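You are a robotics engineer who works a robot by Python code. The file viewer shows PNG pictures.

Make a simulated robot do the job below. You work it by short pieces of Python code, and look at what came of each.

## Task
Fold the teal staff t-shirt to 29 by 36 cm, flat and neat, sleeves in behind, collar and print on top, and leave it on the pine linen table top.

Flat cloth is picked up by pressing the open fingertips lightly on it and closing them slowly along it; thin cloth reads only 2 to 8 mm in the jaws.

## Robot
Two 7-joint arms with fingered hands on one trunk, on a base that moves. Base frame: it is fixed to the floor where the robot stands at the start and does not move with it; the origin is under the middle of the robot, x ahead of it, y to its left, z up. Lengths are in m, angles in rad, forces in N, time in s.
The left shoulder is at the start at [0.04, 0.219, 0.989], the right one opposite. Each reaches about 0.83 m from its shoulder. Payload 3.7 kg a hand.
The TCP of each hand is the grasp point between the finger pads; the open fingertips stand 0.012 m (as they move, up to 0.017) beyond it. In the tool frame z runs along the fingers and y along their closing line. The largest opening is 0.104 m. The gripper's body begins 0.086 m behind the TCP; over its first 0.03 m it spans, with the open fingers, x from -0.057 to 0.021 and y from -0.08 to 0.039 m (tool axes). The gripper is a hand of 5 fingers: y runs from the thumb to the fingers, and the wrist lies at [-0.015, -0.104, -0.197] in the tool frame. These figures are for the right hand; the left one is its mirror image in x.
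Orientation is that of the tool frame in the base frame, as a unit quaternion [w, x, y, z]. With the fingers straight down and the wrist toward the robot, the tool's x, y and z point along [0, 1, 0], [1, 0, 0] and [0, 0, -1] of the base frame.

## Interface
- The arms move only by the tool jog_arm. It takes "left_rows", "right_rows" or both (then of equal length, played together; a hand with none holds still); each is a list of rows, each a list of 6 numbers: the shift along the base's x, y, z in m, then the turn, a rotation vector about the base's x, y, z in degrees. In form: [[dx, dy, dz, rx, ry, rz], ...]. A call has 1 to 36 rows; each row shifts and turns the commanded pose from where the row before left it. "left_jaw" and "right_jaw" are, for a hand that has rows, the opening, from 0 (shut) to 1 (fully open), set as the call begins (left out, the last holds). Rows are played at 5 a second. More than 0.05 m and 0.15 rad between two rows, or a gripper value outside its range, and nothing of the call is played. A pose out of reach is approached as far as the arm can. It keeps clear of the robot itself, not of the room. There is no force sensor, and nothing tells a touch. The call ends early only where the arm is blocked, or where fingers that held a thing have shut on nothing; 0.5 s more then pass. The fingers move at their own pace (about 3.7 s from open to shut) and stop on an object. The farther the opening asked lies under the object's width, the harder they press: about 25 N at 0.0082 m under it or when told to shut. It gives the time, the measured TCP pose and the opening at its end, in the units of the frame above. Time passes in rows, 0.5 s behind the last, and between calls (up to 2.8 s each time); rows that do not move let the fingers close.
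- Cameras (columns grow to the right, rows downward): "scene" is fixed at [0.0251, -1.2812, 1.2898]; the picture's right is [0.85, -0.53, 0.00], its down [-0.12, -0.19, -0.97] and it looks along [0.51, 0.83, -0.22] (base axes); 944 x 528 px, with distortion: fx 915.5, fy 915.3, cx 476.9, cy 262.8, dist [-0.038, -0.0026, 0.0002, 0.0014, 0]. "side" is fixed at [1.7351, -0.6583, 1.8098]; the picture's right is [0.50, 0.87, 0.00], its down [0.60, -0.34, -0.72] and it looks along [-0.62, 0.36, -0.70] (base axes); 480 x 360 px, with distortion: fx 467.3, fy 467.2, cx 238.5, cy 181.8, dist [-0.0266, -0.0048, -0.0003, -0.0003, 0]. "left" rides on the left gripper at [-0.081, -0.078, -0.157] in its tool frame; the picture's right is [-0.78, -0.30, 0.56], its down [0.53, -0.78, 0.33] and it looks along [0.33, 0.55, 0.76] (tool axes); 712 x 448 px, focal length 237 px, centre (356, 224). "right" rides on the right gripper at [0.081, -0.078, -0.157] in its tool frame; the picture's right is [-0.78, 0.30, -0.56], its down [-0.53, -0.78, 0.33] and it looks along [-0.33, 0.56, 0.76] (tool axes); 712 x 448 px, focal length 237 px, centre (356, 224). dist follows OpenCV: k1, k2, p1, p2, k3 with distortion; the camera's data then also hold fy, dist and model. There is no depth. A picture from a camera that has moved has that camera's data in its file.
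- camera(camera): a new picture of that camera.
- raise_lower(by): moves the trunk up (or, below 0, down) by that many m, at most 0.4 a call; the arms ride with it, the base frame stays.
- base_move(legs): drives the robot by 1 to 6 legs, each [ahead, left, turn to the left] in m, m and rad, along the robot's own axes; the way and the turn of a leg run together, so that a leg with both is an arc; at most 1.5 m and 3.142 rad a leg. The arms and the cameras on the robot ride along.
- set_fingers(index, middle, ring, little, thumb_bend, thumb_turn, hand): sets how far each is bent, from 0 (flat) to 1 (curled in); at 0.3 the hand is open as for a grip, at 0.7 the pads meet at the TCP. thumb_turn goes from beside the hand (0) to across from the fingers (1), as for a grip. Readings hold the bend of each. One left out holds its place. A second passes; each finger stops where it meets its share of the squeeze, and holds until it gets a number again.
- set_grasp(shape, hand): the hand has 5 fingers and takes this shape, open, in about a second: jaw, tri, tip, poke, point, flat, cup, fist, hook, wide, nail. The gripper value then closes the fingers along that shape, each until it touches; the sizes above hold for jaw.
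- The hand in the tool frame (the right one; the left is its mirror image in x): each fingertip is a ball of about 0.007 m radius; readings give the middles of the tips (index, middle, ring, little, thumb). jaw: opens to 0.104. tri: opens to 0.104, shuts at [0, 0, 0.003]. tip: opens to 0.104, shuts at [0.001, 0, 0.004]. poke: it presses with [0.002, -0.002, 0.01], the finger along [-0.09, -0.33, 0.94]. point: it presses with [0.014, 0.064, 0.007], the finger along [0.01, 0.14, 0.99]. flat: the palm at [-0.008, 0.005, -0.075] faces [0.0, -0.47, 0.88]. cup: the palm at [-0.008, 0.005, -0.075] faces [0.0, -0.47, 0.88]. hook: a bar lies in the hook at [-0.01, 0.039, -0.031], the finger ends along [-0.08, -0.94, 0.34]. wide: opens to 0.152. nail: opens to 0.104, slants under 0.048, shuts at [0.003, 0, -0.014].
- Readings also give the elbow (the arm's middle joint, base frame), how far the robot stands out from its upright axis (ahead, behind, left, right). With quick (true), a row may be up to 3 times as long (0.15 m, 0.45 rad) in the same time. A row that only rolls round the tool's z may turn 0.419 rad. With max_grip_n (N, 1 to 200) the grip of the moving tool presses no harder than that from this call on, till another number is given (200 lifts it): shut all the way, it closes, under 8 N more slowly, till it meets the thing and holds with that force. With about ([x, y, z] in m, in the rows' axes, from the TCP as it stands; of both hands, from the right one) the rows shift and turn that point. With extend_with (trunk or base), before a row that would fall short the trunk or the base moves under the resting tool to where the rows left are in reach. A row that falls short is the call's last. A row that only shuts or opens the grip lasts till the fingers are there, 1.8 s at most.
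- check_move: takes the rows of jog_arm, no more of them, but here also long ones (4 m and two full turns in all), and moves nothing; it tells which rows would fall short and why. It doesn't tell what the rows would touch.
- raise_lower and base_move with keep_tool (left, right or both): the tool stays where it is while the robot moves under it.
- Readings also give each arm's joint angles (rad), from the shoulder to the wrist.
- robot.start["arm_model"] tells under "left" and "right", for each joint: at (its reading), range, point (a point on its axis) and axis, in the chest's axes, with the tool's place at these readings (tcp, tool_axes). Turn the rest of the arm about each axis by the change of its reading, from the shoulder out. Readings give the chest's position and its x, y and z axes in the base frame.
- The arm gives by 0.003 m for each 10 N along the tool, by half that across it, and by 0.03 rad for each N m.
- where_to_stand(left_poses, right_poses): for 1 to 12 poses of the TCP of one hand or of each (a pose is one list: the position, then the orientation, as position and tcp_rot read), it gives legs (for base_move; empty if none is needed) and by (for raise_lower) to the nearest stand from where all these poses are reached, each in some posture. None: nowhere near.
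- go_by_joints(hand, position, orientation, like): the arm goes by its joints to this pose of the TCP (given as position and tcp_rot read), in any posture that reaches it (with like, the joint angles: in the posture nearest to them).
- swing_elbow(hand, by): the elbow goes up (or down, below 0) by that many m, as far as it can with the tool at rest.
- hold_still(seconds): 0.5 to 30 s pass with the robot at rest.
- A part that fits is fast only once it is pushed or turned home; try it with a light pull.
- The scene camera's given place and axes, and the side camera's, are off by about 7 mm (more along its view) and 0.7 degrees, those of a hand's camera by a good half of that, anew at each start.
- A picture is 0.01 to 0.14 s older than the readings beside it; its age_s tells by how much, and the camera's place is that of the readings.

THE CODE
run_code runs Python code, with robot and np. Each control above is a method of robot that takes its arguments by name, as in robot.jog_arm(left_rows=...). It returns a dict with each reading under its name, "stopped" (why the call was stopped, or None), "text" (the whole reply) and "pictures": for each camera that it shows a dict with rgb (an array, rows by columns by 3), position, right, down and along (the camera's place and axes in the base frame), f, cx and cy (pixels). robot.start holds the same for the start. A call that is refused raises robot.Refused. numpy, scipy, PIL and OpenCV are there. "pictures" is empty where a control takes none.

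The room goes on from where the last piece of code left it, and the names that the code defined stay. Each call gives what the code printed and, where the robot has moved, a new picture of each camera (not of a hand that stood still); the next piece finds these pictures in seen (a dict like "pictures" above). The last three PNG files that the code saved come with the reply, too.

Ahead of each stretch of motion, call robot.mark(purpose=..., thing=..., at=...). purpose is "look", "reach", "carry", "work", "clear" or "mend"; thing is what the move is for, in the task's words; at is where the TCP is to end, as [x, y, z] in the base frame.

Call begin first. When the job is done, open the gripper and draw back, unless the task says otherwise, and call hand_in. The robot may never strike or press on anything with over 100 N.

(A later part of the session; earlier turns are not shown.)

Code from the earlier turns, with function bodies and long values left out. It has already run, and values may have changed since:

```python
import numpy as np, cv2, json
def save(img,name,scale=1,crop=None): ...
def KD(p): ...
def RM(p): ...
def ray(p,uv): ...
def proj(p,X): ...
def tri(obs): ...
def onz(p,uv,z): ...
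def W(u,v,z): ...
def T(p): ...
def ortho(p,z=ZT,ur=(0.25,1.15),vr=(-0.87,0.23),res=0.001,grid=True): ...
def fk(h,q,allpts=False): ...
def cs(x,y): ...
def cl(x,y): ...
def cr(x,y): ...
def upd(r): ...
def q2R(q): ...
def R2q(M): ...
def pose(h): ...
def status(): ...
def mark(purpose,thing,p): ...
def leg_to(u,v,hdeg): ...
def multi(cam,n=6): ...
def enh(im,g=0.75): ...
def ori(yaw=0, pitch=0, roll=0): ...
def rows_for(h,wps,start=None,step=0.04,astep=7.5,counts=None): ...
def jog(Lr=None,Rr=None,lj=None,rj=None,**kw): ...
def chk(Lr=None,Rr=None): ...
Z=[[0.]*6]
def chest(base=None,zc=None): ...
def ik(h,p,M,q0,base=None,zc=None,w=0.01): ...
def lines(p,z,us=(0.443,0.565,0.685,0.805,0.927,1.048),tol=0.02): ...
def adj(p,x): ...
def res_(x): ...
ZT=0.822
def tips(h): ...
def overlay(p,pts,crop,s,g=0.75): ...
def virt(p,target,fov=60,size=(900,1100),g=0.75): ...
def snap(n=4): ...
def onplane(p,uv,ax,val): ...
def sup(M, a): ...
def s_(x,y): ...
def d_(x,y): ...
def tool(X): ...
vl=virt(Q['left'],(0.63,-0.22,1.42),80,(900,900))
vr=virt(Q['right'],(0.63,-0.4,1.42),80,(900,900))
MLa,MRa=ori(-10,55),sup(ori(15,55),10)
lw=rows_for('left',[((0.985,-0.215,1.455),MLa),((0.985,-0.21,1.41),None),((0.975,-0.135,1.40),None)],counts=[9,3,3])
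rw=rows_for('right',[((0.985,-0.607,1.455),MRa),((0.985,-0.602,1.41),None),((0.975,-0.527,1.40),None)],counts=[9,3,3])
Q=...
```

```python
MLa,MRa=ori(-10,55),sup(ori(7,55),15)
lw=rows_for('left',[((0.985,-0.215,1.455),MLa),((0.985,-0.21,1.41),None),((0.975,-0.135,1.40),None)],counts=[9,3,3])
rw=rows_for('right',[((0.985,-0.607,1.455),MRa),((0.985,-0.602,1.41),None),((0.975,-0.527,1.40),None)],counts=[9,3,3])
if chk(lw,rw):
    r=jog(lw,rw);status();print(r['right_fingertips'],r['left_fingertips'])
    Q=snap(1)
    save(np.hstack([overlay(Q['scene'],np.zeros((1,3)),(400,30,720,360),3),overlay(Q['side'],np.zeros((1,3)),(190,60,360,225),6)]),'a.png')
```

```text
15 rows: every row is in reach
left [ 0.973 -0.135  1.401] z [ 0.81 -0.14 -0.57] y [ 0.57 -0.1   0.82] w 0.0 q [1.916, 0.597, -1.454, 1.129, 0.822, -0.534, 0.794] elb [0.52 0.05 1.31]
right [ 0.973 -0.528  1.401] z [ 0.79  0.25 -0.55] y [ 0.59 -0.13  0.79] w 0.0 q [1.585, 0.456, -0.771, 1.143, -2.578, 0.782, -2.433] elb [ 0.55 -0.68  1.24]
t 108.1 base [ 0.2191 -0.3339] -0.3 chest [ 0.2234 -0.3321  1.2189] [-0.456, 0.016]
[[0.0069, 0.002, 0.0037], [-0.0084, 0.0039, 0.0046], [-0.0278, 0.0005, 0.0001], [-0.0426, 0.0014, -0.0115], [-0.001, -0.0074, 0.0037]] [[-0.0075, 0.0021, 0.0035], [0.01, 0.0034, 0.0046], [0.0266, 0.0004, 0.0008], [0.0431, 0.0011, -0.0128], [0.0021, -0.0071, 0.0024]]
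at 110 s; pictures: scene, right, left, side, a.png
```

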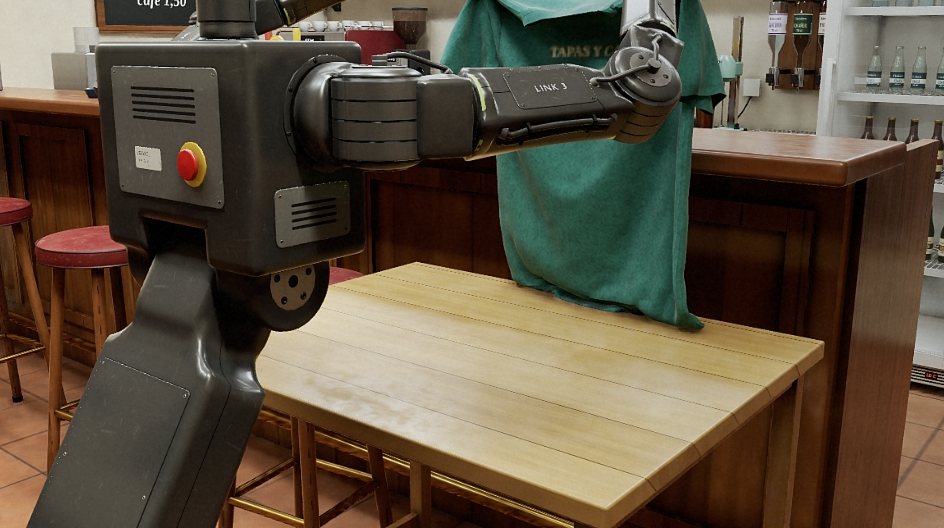

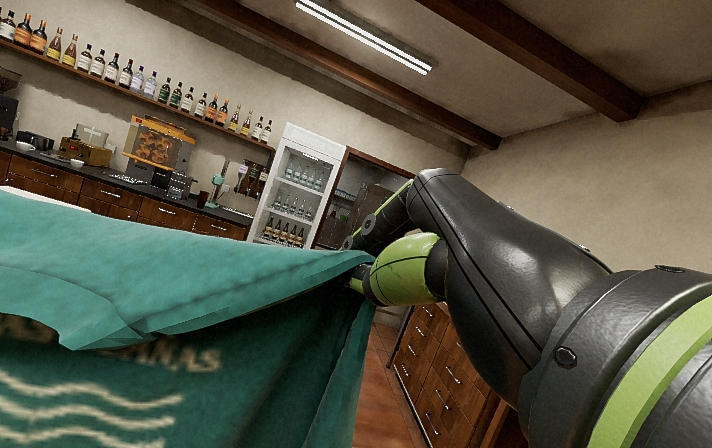

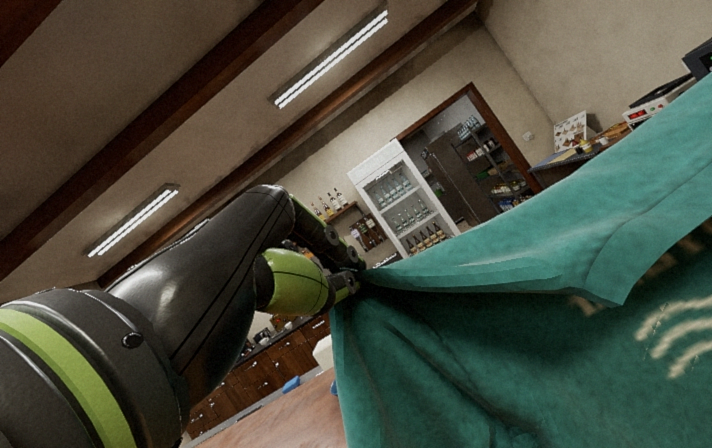

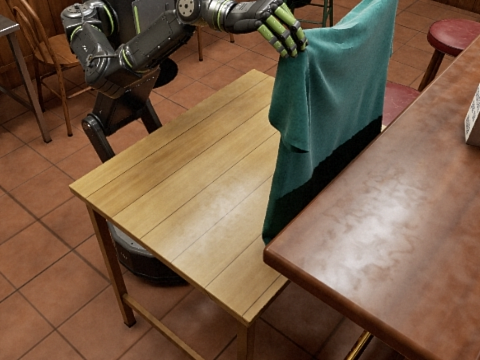

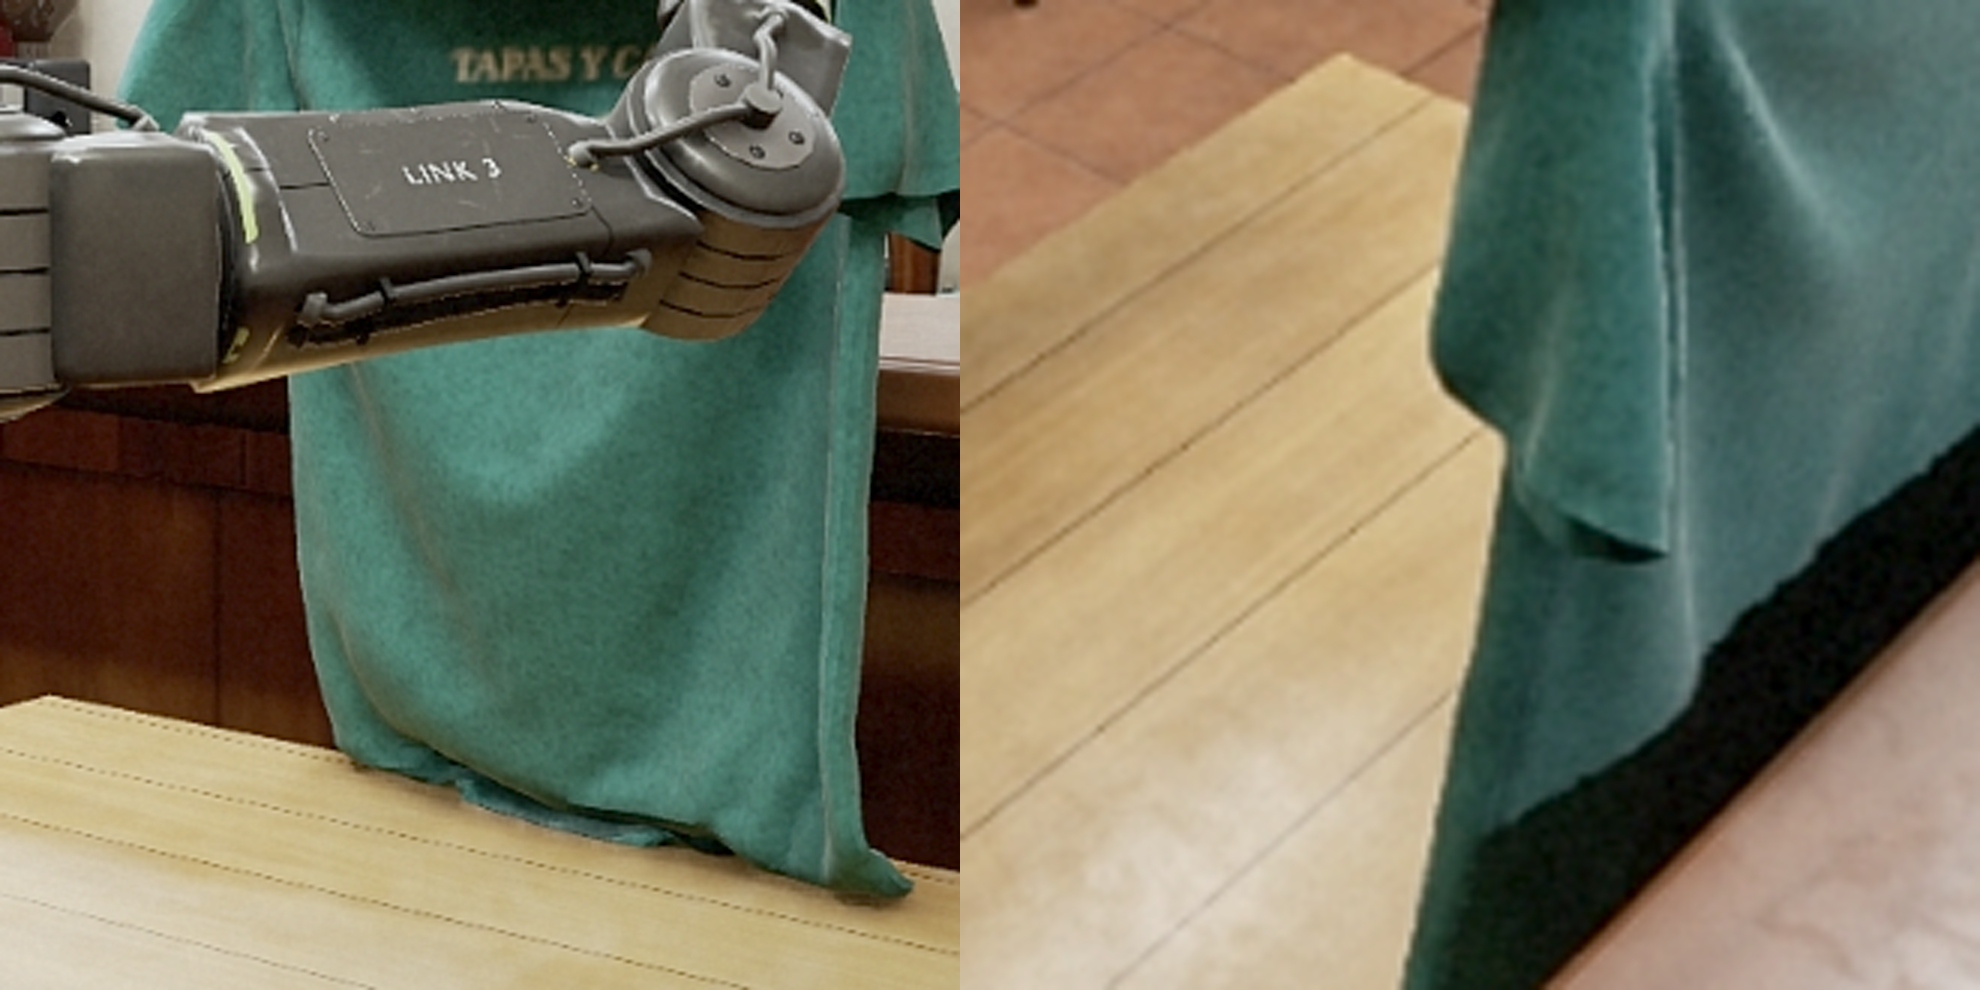

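```python
print(T(onz(Q['scene'],(700,330),ZT)),T(onz(Q['scene'],(600,313),ZT)),T(onz(Q['scene'],(516,288),ZT)))
MLa,MRa=ori(-8,50),sup(ori(8,50),8)
pts=[(0.92,1.39),(0.80,1.285),(0.66,1.15)]
lw=rows_for('left',[((u,-0.134,z),M) for (u,z),M in zip(pts,[None,MLa,None])],counts=[2,5,6])
rw=rows_for('right',[((u,-0.528,z),M) for (u,z),M in zip(pts,[None,MRa,None])],counts=[2,5,6])
if chk(lw,rw):
    mark('carry','teal staff t-shirt',(0.385,-0.528,0.86))
    r=jog(lw,rw);status()
    Q=snap(1)
    save(np.hstack([overlay(Q['scene'],np.zeros((1,3)),(400,100,720,430),3),overlay(Q['side'],np.zeros((1,3)),(170,80,340,245),6)]),'a.png')
```

```text
[ 1.0102 -0.5791  0.822 ] [ 0.9952 -0.3886  0.822 ] [ 1.0481 -0.16    0.822 ]
13 rows: left hand would fall short: row 12, 13 (row 12: joint 4 at its end (1 is at the shoulder); short by 0.023 m and 0.0 rad; the last pose is in reach with the trunk moved by -0.15 m; with extend_with the robot looks for a place from which the rows are in reach)
right hand would fall short: row 12, 13 (row 12: joint 4, 5 at its end (1 is at the shoulder); short by 0.023 m and 0.0 rad; the last pose is in reach with the trunk moved by -0.15 m; with extend_with the robot looks for a place from which the rows are in reach)
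at 111 s; pictures: scene, side
```

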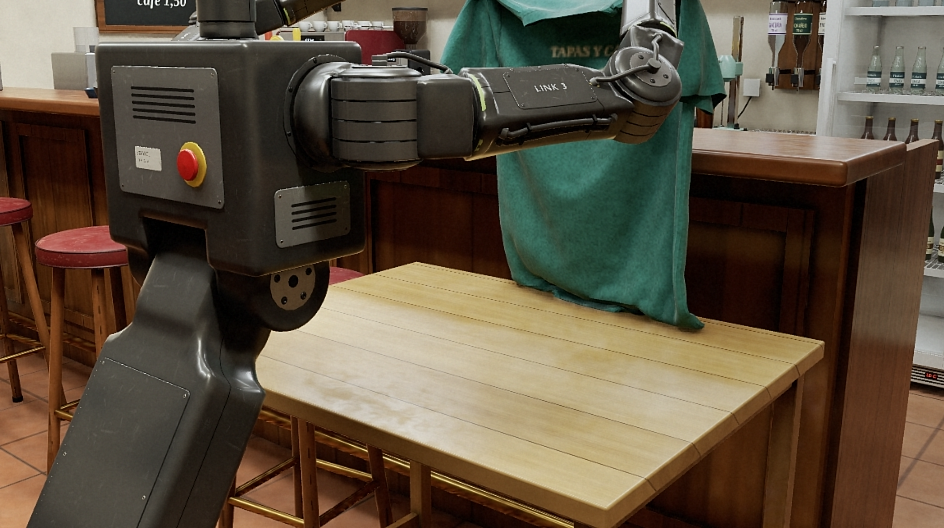

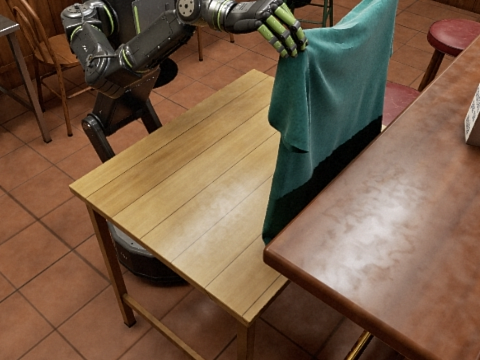

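```python
pts=[(0.92,1.39),(0.76,1.245)]
lw=rows_for('left',[((u,-0.134,z),M) for (u,z),M in zip(pts,[None,MLa])],counts=[2,6])
rw=rows_for('right',[((u,-0.528,z),M) for (u,z),M in zip(pts,[None,MRa])],counts=[2,6])
if chk(lw,rw):
    mark('carry','teal staff t-shirt',(0.385,-0.528,0.86))
    r=jog(lw,rw);status()
    r=upd(robot.base_move(legs=[leg_to(-0.03,-0.331,0)],keep_tool='both'));status()
    Q=snap(1)
    save(np.hstack([overlay(Q['scene'],np.zeros((1,3)),(400,60,720,390),3),overlay(Q['side'],np.zeros((1,3)),(170,60,340,225),6)]),'a.png')
```

```text
8 rows: every row is in reach
left [ 0.76  -0.135  1.244] z [ 0.76 -0.1  -0.64] y [ 0.64 -0.09  0.77] w 0.0 q [1.682, 1.136, -1.405, 2.269, 0.372, -1.038, 1.34] elb [0.41 0.17 1.24]
right [ 0.76  -0.529  1.244] z [ 0.75  0.19 -0.64] y [ 0.65 -0.03  0.76] w 0.0 q [1.075, 0.967, -0.691, 2.269, -2.745, 1.164, -2.032] elb [ 0.43 -0.81  1.14]
t 112.9 base [ 0.2191 -0.3339] -0.3 chest [ 0.2214 -0.3323  1.2178] [-0.456, 0.016]
left [ 0.76  -0.133  1.245] z [ 0.76 -0.1  -0.65] y [ 0.64 -0.09  0.76] w 0.0 q [1.684, 0.571, -1.511, 1.115, 0.48, -0.449, 1.101] elb [0.28 0.04 1.25]
right [ 0.76  -0.527  1.244] z [ 0.75  0.2  -0.64] y [ 0.65 -0.02  0.76] w 0.0 q [1.379, 0.503, -0.892, 1.133, -2.648, 0.583, -2.426] elb [ 0.29 -0.69  1.18]
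t 119.0 base [-0.0309 -0.3325] 0.5 chest [-0.025  -0.3315  1.2175] [-0.455, 0.016]
at 120 s; pictures: scene, right, left, side, a.png
```

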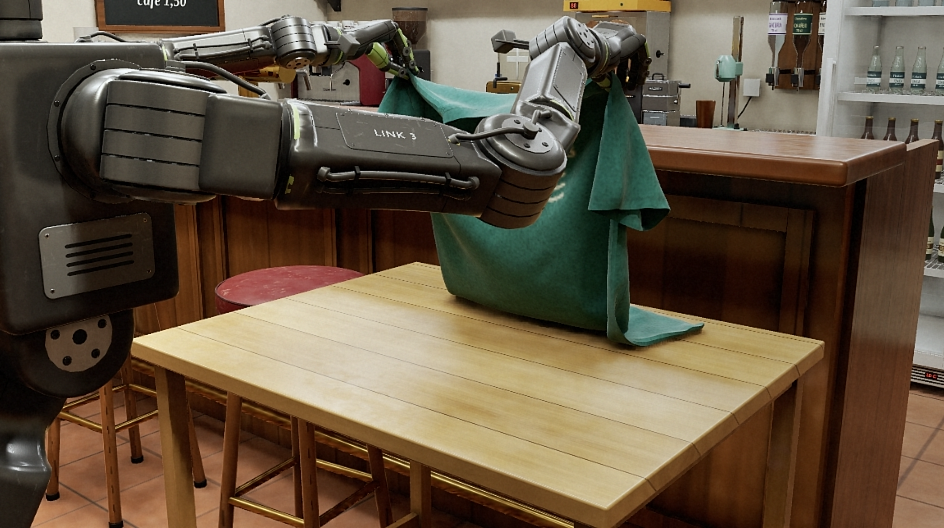

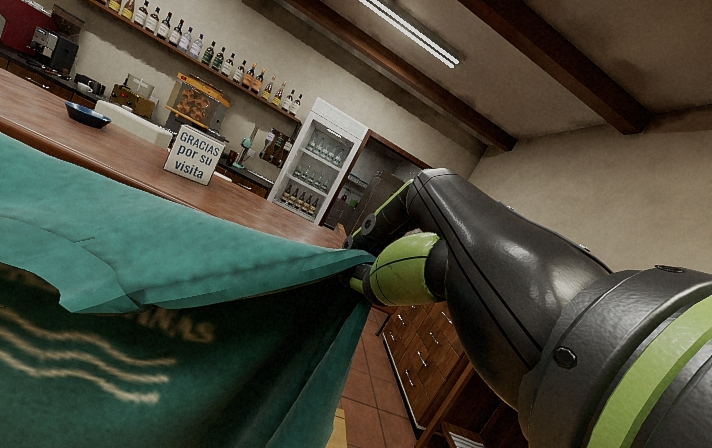

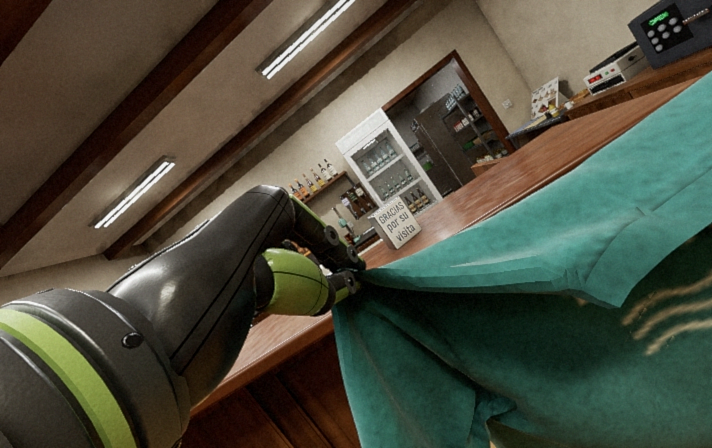

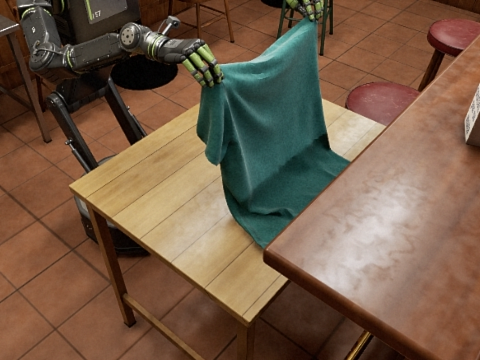

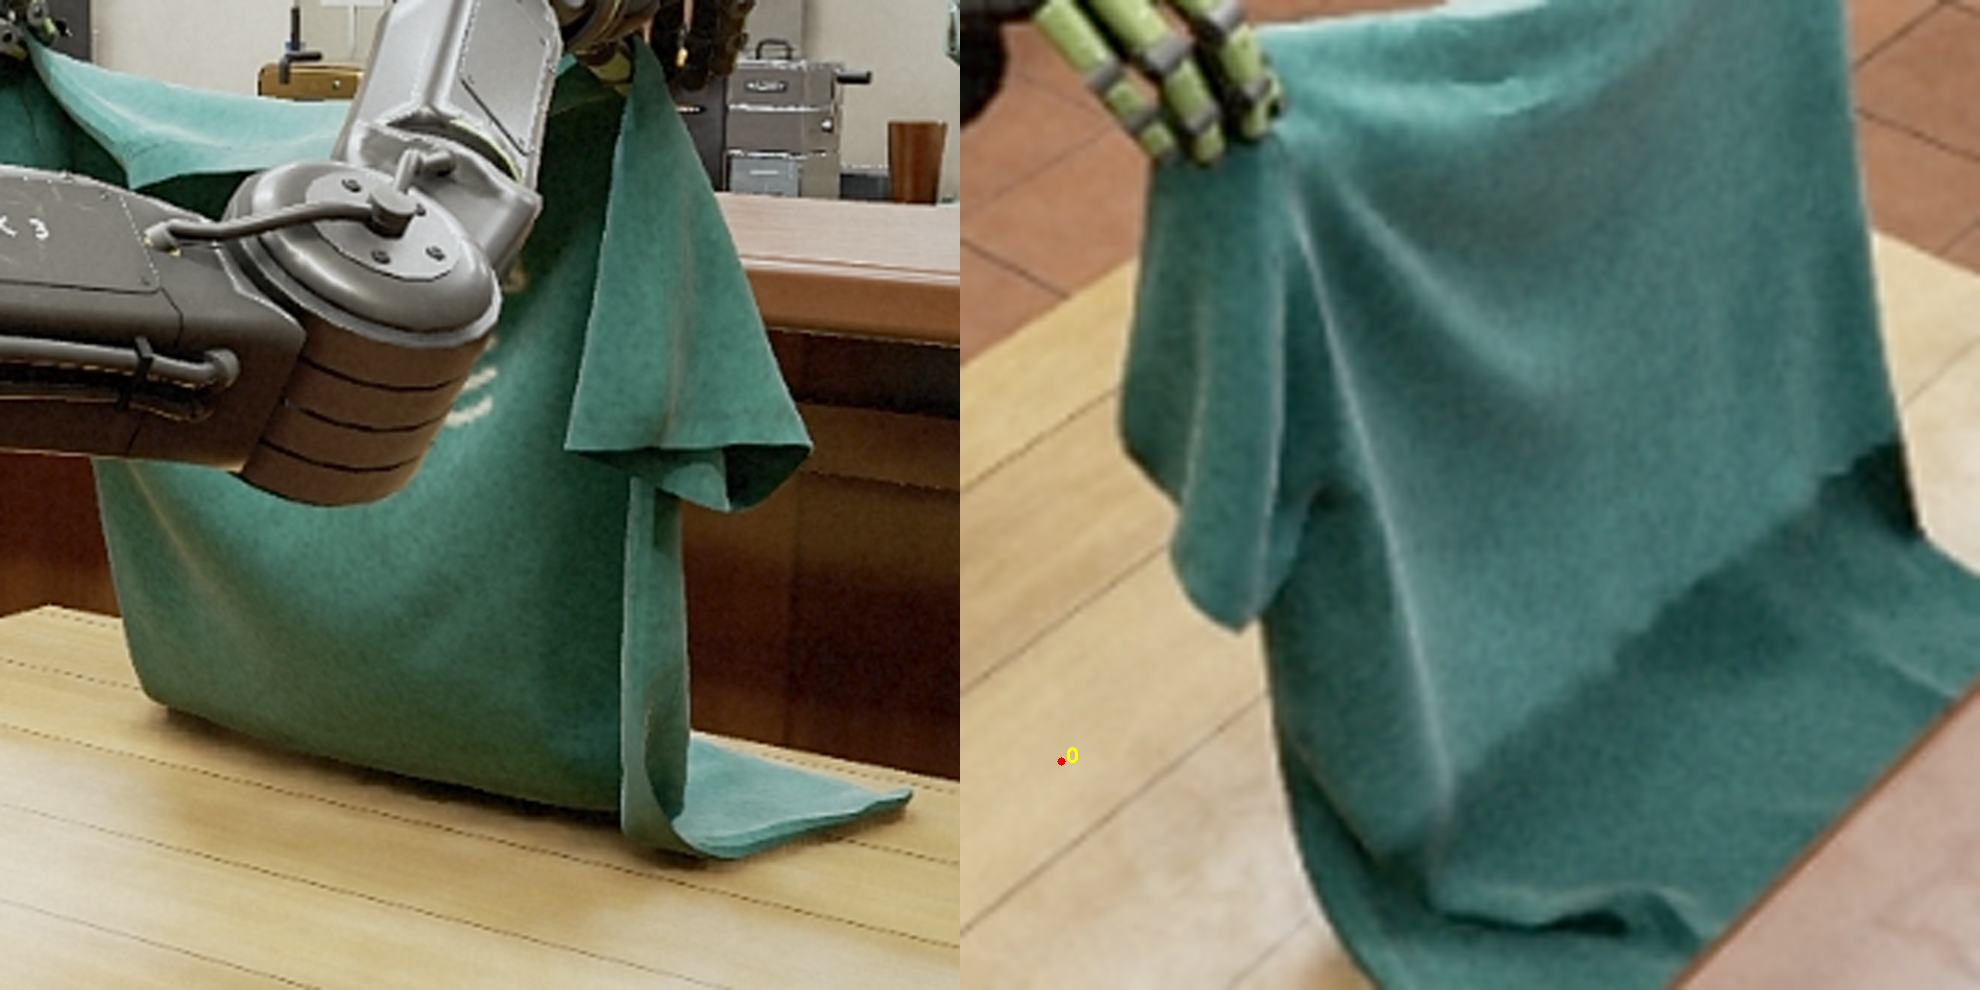

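```python
pts=[(0.62,1.11),(0.50,0.99),(0.425,0.905),(0.385,0.862)]
lw=rows_for('left',[((u,-0.133,z),M) for (u,z),M in zip(pts,[ori(-5,50),ori(0,45),ori(0,38),ori(0,32)])],counts=[5,5,4,3])
rw=rows_for('right',[((u,-0.529,z),M) for (u,z),M in zip(pts,[ori(5,50),ori(0,45),ori(0,38),ori(0,32)])],counts=[5,5,4,3])
if chk(lw,rw):
    r=jog(lw,rw);status()
    Q=snap(1)
    save(ortho(Q['side']),'a.png')
    save(overlay(Q['scene'],np.zeros((1,3)),(130,200,830,528),2.5),'b.png')
```

```text
17 rows: right hand would fall short: row 3, 4, 5, 6, 7, 8, 9, 10, 13 (row 3: joint 5 at its end (1 is at the shoulder); short by 0.036 m and 0.035 rad; another posture of the arm reaches the last pose; with extend_with the robot looks for a place from which the rows are in reach)
at 120 s; pictures: scene, side
```

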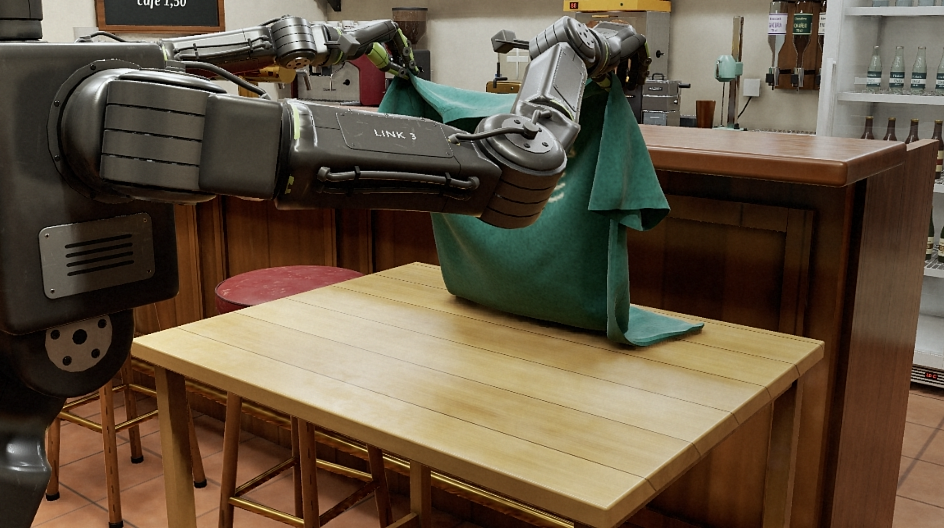

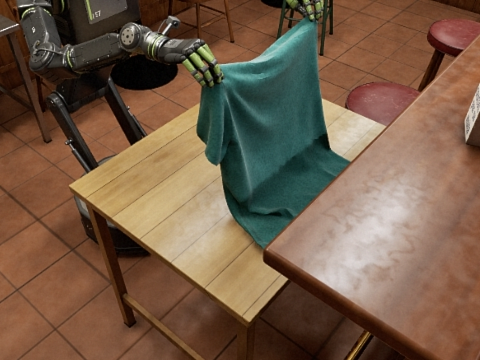

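```python
for ps,ys in [((35,28,25,25),(10,10,5,5)),((25,20,20,20),(10,10,5,5)),((30,25,25,25),(20,20,15,10))]:
    lw=rows_for('left',[((u,-0.133,z),ori(-y,p)) for (u,z),p,y in zip(pts,ps,ys)],counts=[5,5,4,3])
    rw=rows_for('right',[((u,-0.529,z),ori(y,p)) for (u,z),p,y in zip(pts,ps,ys)],counts=[5,5,4,3])
    ok=chk(lw,rw)
    if ok: break
if ok:
    print(ps,ys)
    r=jog(lw,rw);status()
    Q=snap(1)
    save(ortho(Q['side']),'a.png')
    save(overlay(Q['scene'],np.zeros((1,3)),(130,200,830,528),2.5),'b.png')
```

```text
17 rows: right hand would fall short: row 11, 12, 13, 14, 15, 16 (row 11: joint 5 at its end (1 is at the shoulder); short by 0.017 m and 0.017 rad; another posture of the arm reaches the last pose; with extend_with the robot looks for a place from which the rows are in reach)
17 rows: right hand would fall short: row 12, 13, 14, 15, 16, 17 (row 12: joint 5 at its end (1 is at the shoulder); short by 0.006 m and 0.0 rad; another posture of the arm reaches the last pose; with extend_with the robot looks for a place from which the rows are in reach)
17 rows: right hand would fall short: row 16, 17 (row 16: joint 5, 7 at its end (1 is at the shoulder); short by 0.01 m and 0.035 rad; another posture of the arm reaches the last pose; with extend_with the robot looks for a place from which the rows are in reach)
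at 120 s; pictures: scene, side
```

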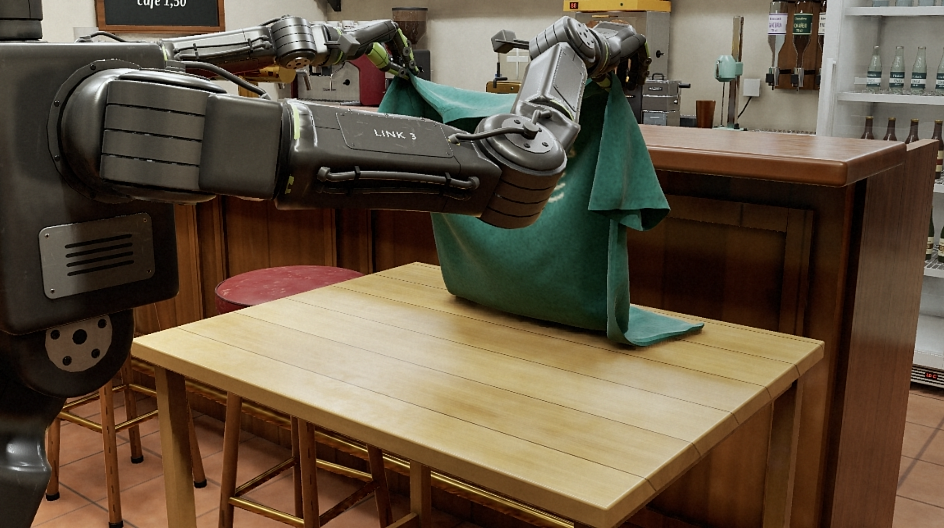

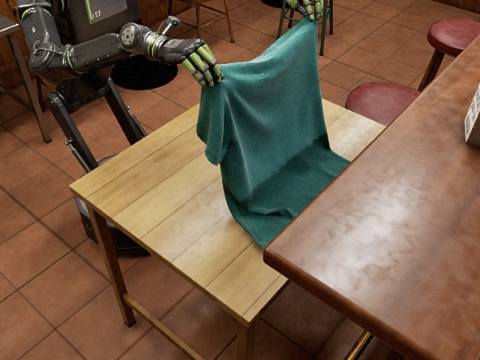

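```python
for ps,ys in [((30,25,22,20),(20,22,22,20)),((30,22,18,15),(20,20,18,15)),((28,20,12,10),(20,20,15,10)),((25,15,8,5),(15,15,10,8))]:
    lw=rows_for('left',[((u,-0.133,z),ori(-y/2,p)) for (u,z),p,y in zip(pts,ps,ys)],counts=[5,5,4,3])
    rw=rows_for('right',[((u,-0.529,z),ori(y,p)) for (u,z),p,y in zip(pts,ps,ys)],counts=[5,5,4,3])
    ok=chk(lw,rw)
    if ok: break
if ok:
    print(ps,ys)
    r=jog(lw,rw);status()
    Q=snap(1)
    save(ortho(Q['side']),'a.png')
    save(overlay(Q['scene'],np.zeros((1,3)),(130,200,830,528),2.5),'b.png')
```

```text
17 rows: every row is in reach
(30, 25, 22, 20) (20, 22, 22, 20)
left [ 0.385 -0.132  0.863] z [ 0.34 -0.06 -0.94] y [ 0.92 -0.17  0.34] w 0.0 q [0.995, 1.122, -1.782, 2.255, -0.236, -0.995, 1.662] elb [0.13 0.17 1.13]
right [ 0.385 -0.528  0.862] z [ 0.32  0.12 -0.94] y [0.88 0.32 0.34] w 0.0 q [-0.155, 0.785, -0.323, 2.224, -2.862, 0.766, -2.683] elb [-0.   -0.77  0.99]
t 125.1 base [-0.0308 -0.3325] 0.5 chest [-0.0293 -0.3311  1.2175] [-0.455, 0.016]
at 126 s; pictures: scene, right, left, side, a.png, b.png
```

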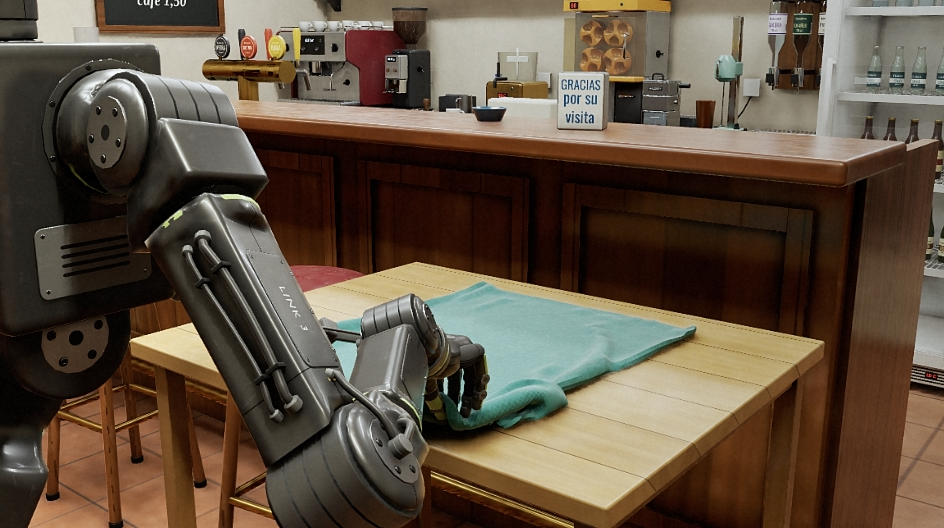

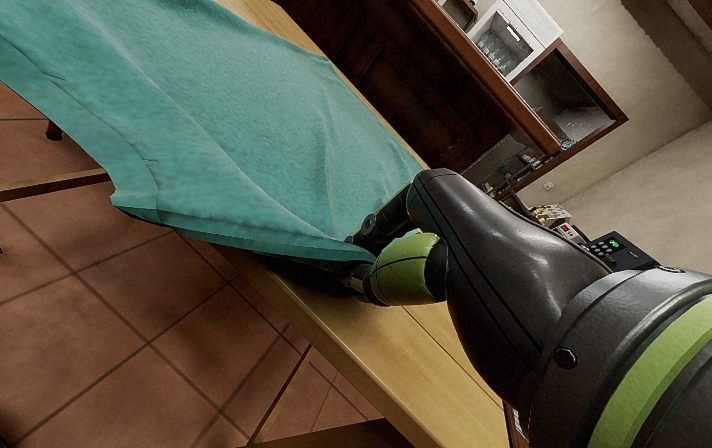

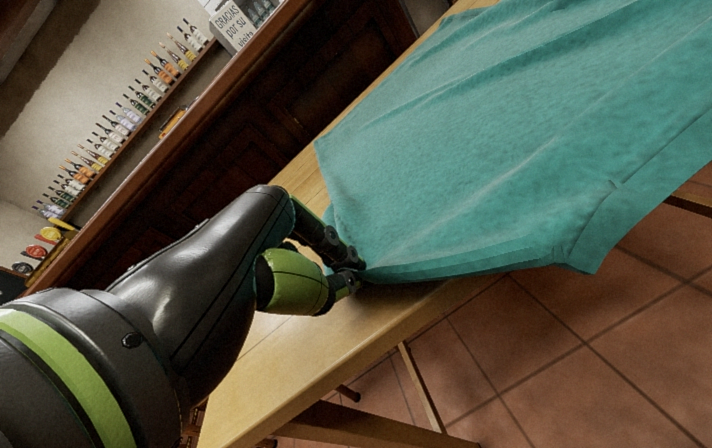

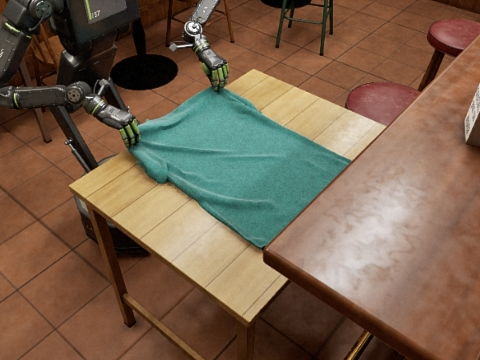

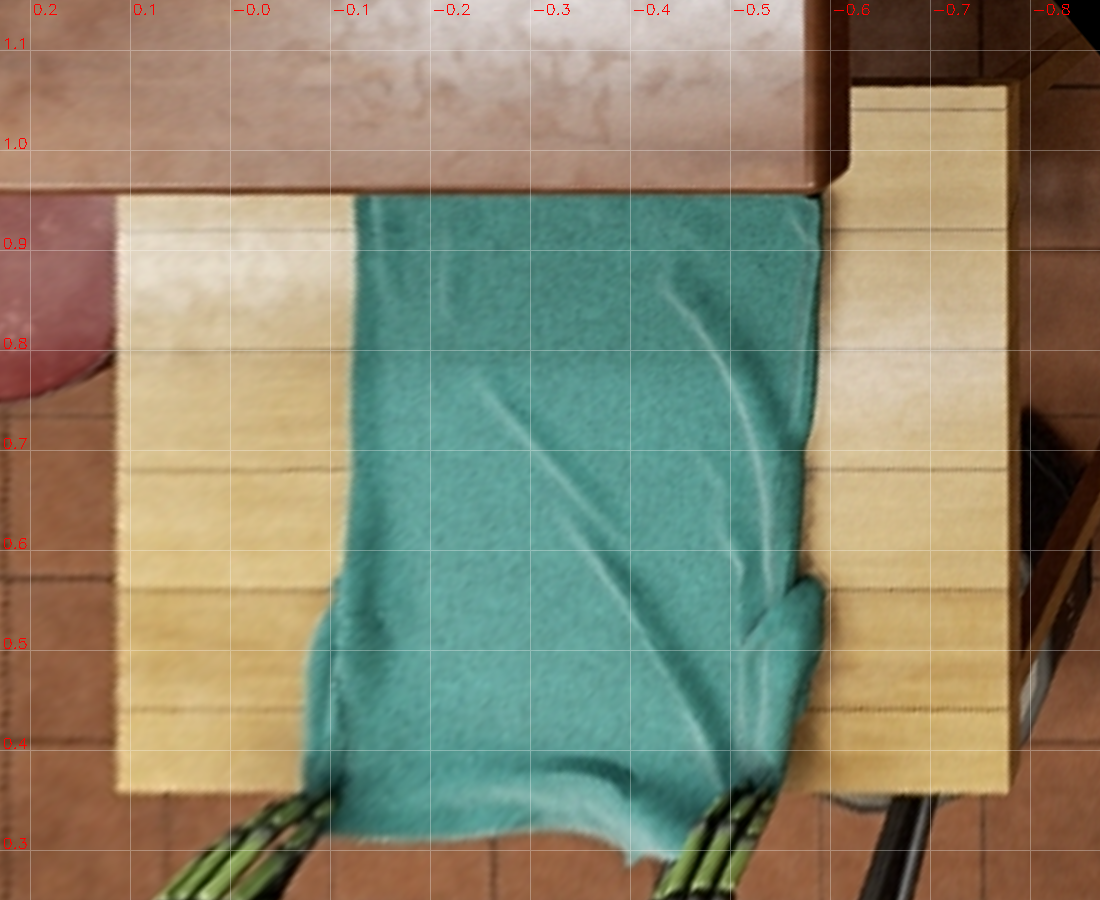

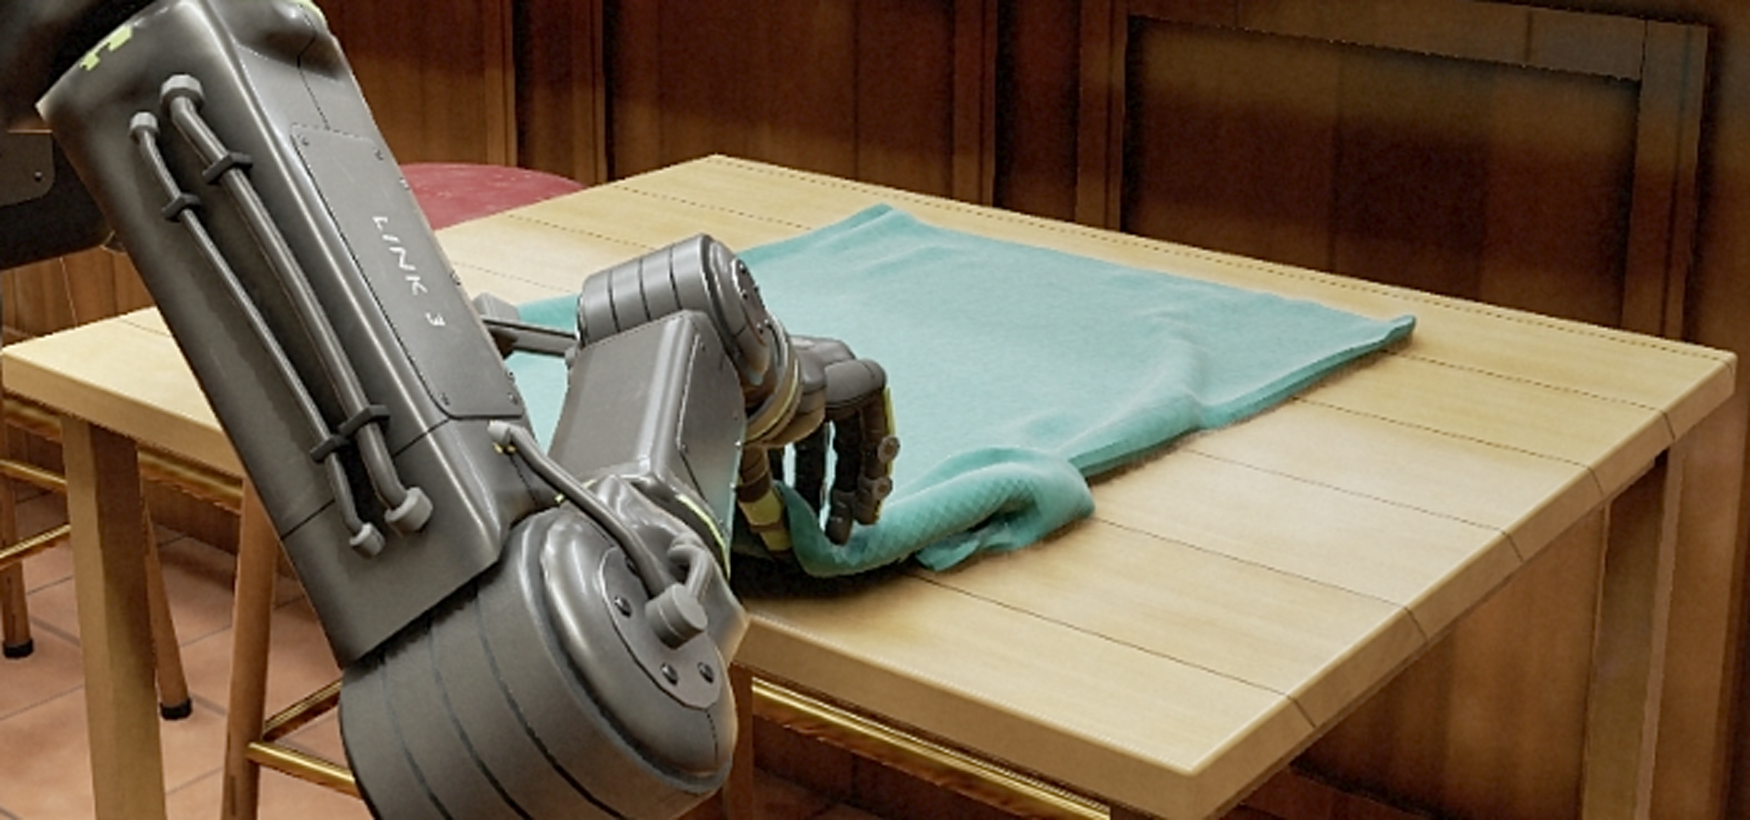

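```python
lw=rows_for('left',[((0.385,-0.135,0.853),None)])+Z*3
rw=rows_for('right',[((0.39,-0.535,0.853),None)])+Z*3
lw+=rows_for('left',[((0.37,-0.125,0.92),ori(-10,15)),((0.45,-0.02,1.0),ori(-15,0))],start=(np.array((0.385,-0.135,0.853)),pose('left')[1]),counts=[2,5])
rw+=rows_for('right',[((0.375,-0.545,0.92),ori(20,15)),((0.45,-0.66,1.0),ori(15,0))],start=(np.array((0.39,-0.535,0.853)),pose('right')[1]),counts=[2,5])
if chk(lw,rw):
    mark('clear','teal staff t-shirt',(0.45,-0.66,1.0))
    r=jog(lw,rw,lj=0.6,rj=0.6);status()
    Q=snap(3)
    save(ortho(Q['side']),'a.png')
    save(np.hstack([ortho(Q['left'],ZT+0.005,(0.25,0.85),(-0.4,0.15),0.0006),ortho(Q['right'],ZT+0.005,(0.25,0.85),(-0.8,-0.25),0.0006)]),'b.png')
```

```text
11 rows: every row is in reach
left [ 0.45  -0.02   0.999] z [-0.   -0.01 -1.  ] y [ 0.97 -0.26 -0.  ] w 0.0617 q [1.59, 1.299, -1.665, 1.979, 1.239, -0.916, 0.531] elb [0.11 0.19 1.22]
right [ 0.451 -0.66   0.999] z [-0. -0. -1.] y [ 0.97  0.26 -0.  ] w 0.0616 q [0.511, 1.059, -0.29, 1.962, -2.072, 1.353, -2.883] elb [ 0.11 -0.82  1.09]
t 128.9 base [-0.0308 -0.3325] 0.5 chest [-0.028  -0.3315  1.2178] [-0.455, 0.016]
at 129 s; pictures: scene, right, left, side, a.png, b.png
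```

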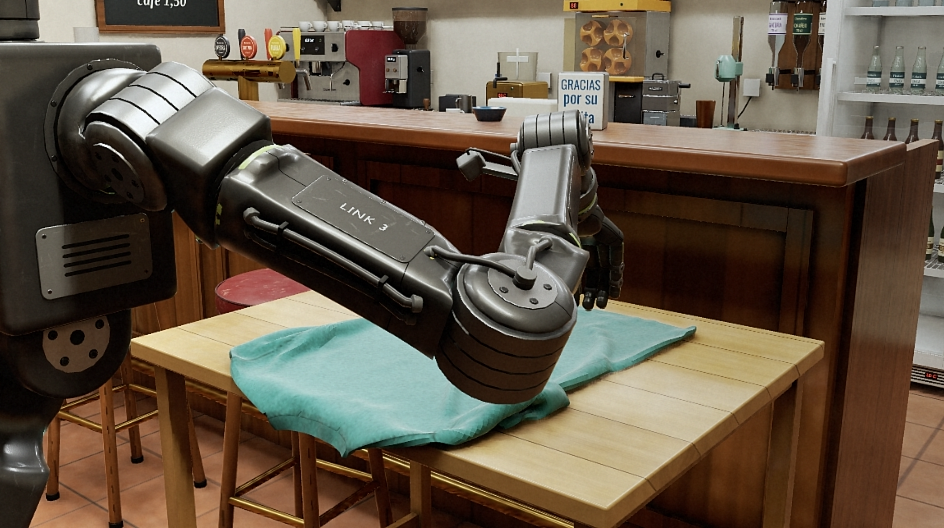

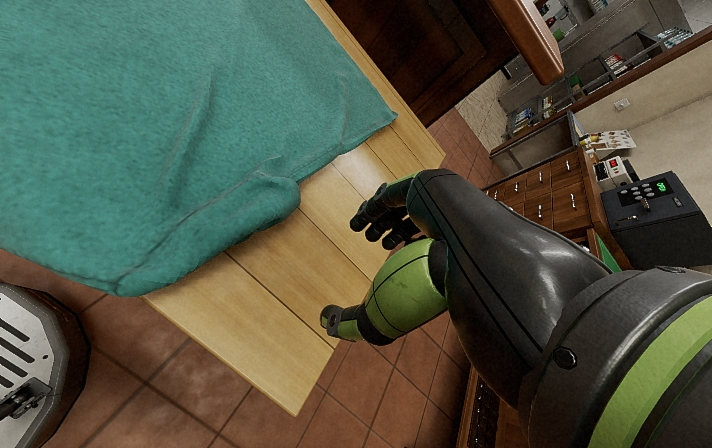

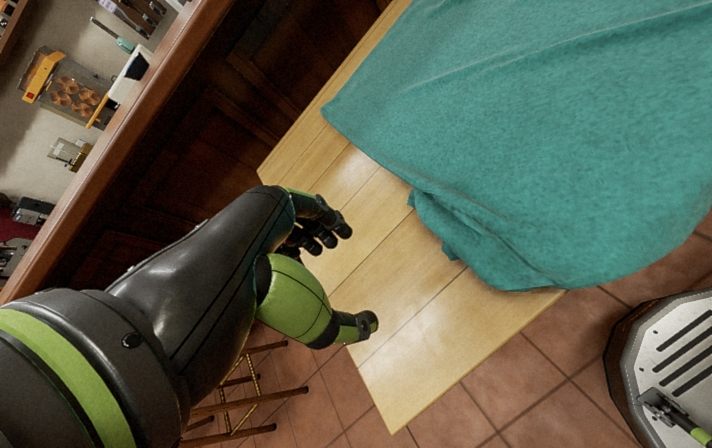

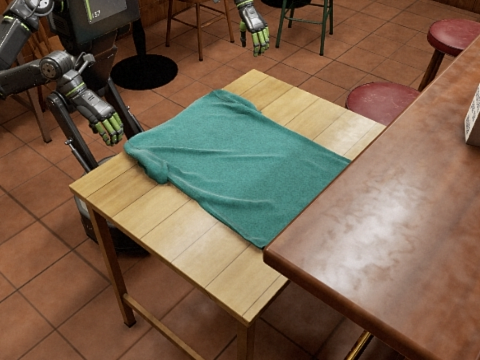

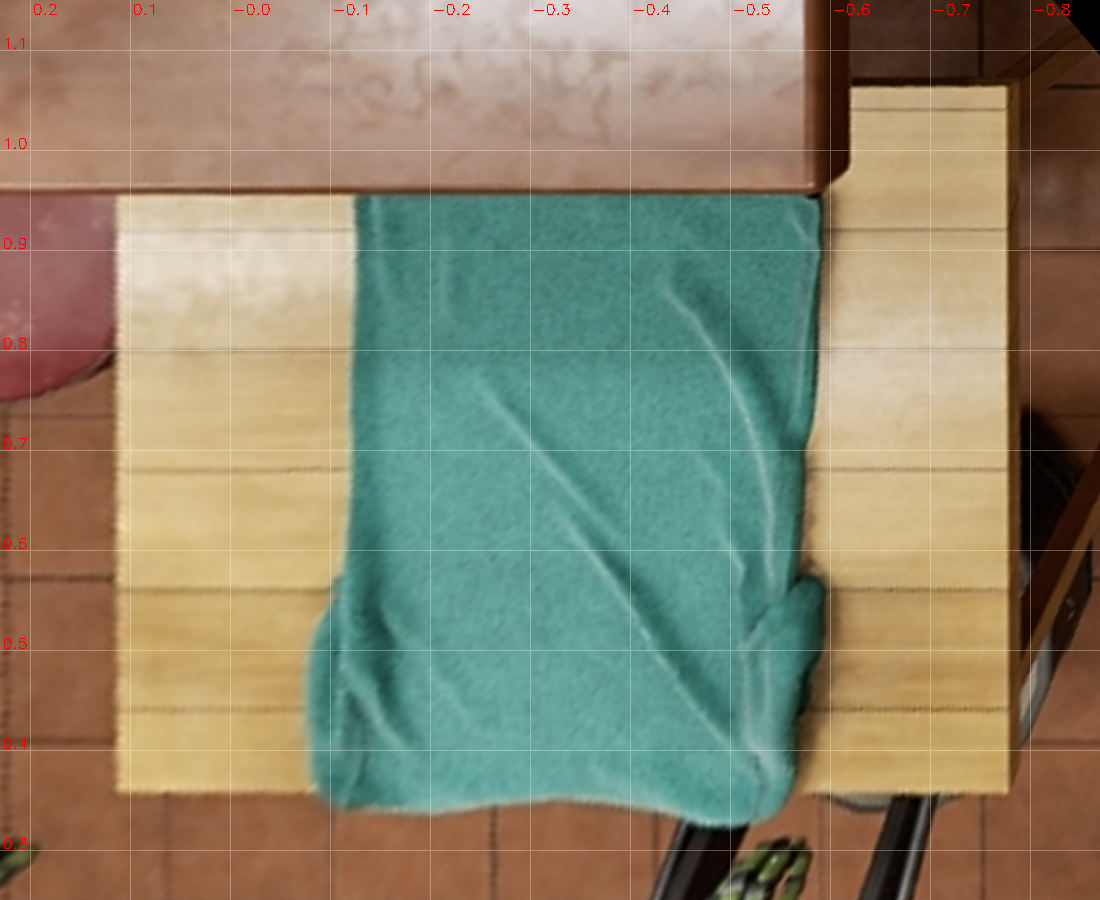

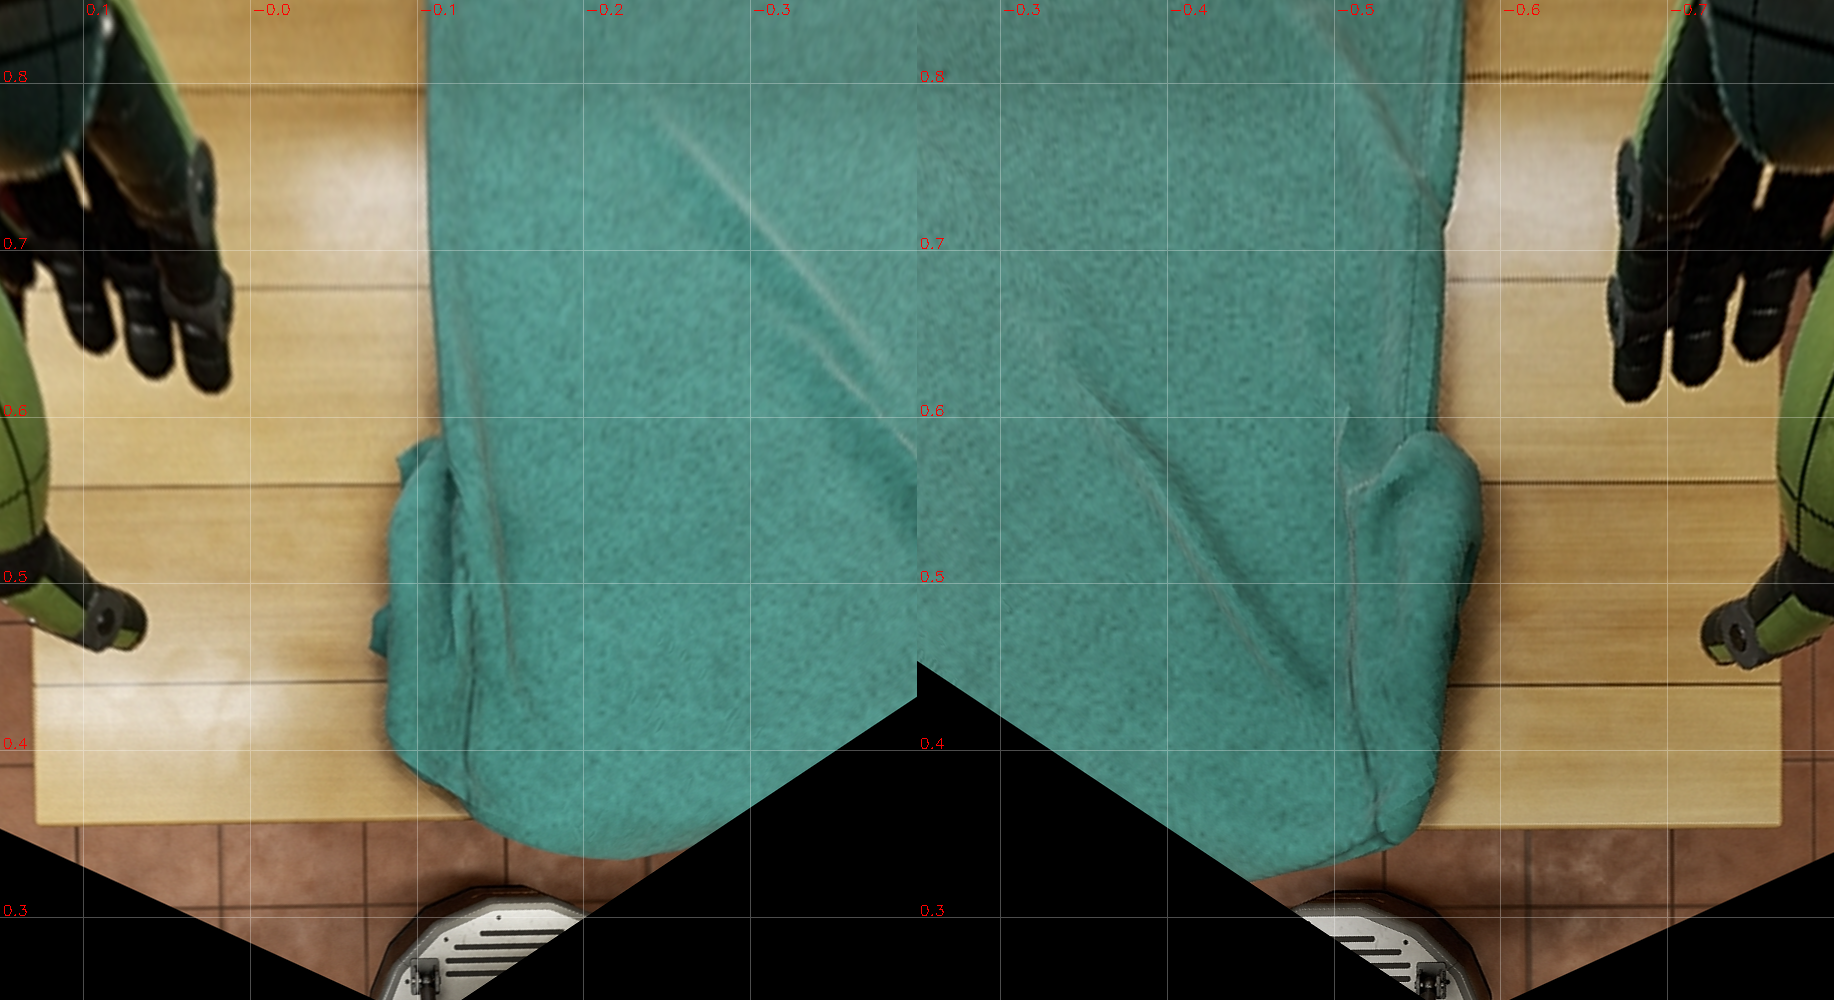

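```python
Q=snap(6)
vl=virt(Q['left'],(0.48,-0.1,0.84),38,(900,1100),0.65);vr=virt(Q['right'],(0.48,-0.56,0.84),38,(900,1100),0.65)
save(np.hstack([vl['rgb'],vr['rgb']]),'a.png')
save(overlay(Q['scene'],np.zeros((1,3)),(400,350,620,470),7,0.65),'b.png')
save(np.hstack([overlay(Q['side'],np.zeros((1,3)),(200,75,280,135),11,0.65),overlay(Q['side'],np.zeros((1,3)),(115,135,195,195),11,0.65)]),'c.png')
```

```text
at 129 s; pictures: a.png, b.png, c.png
```

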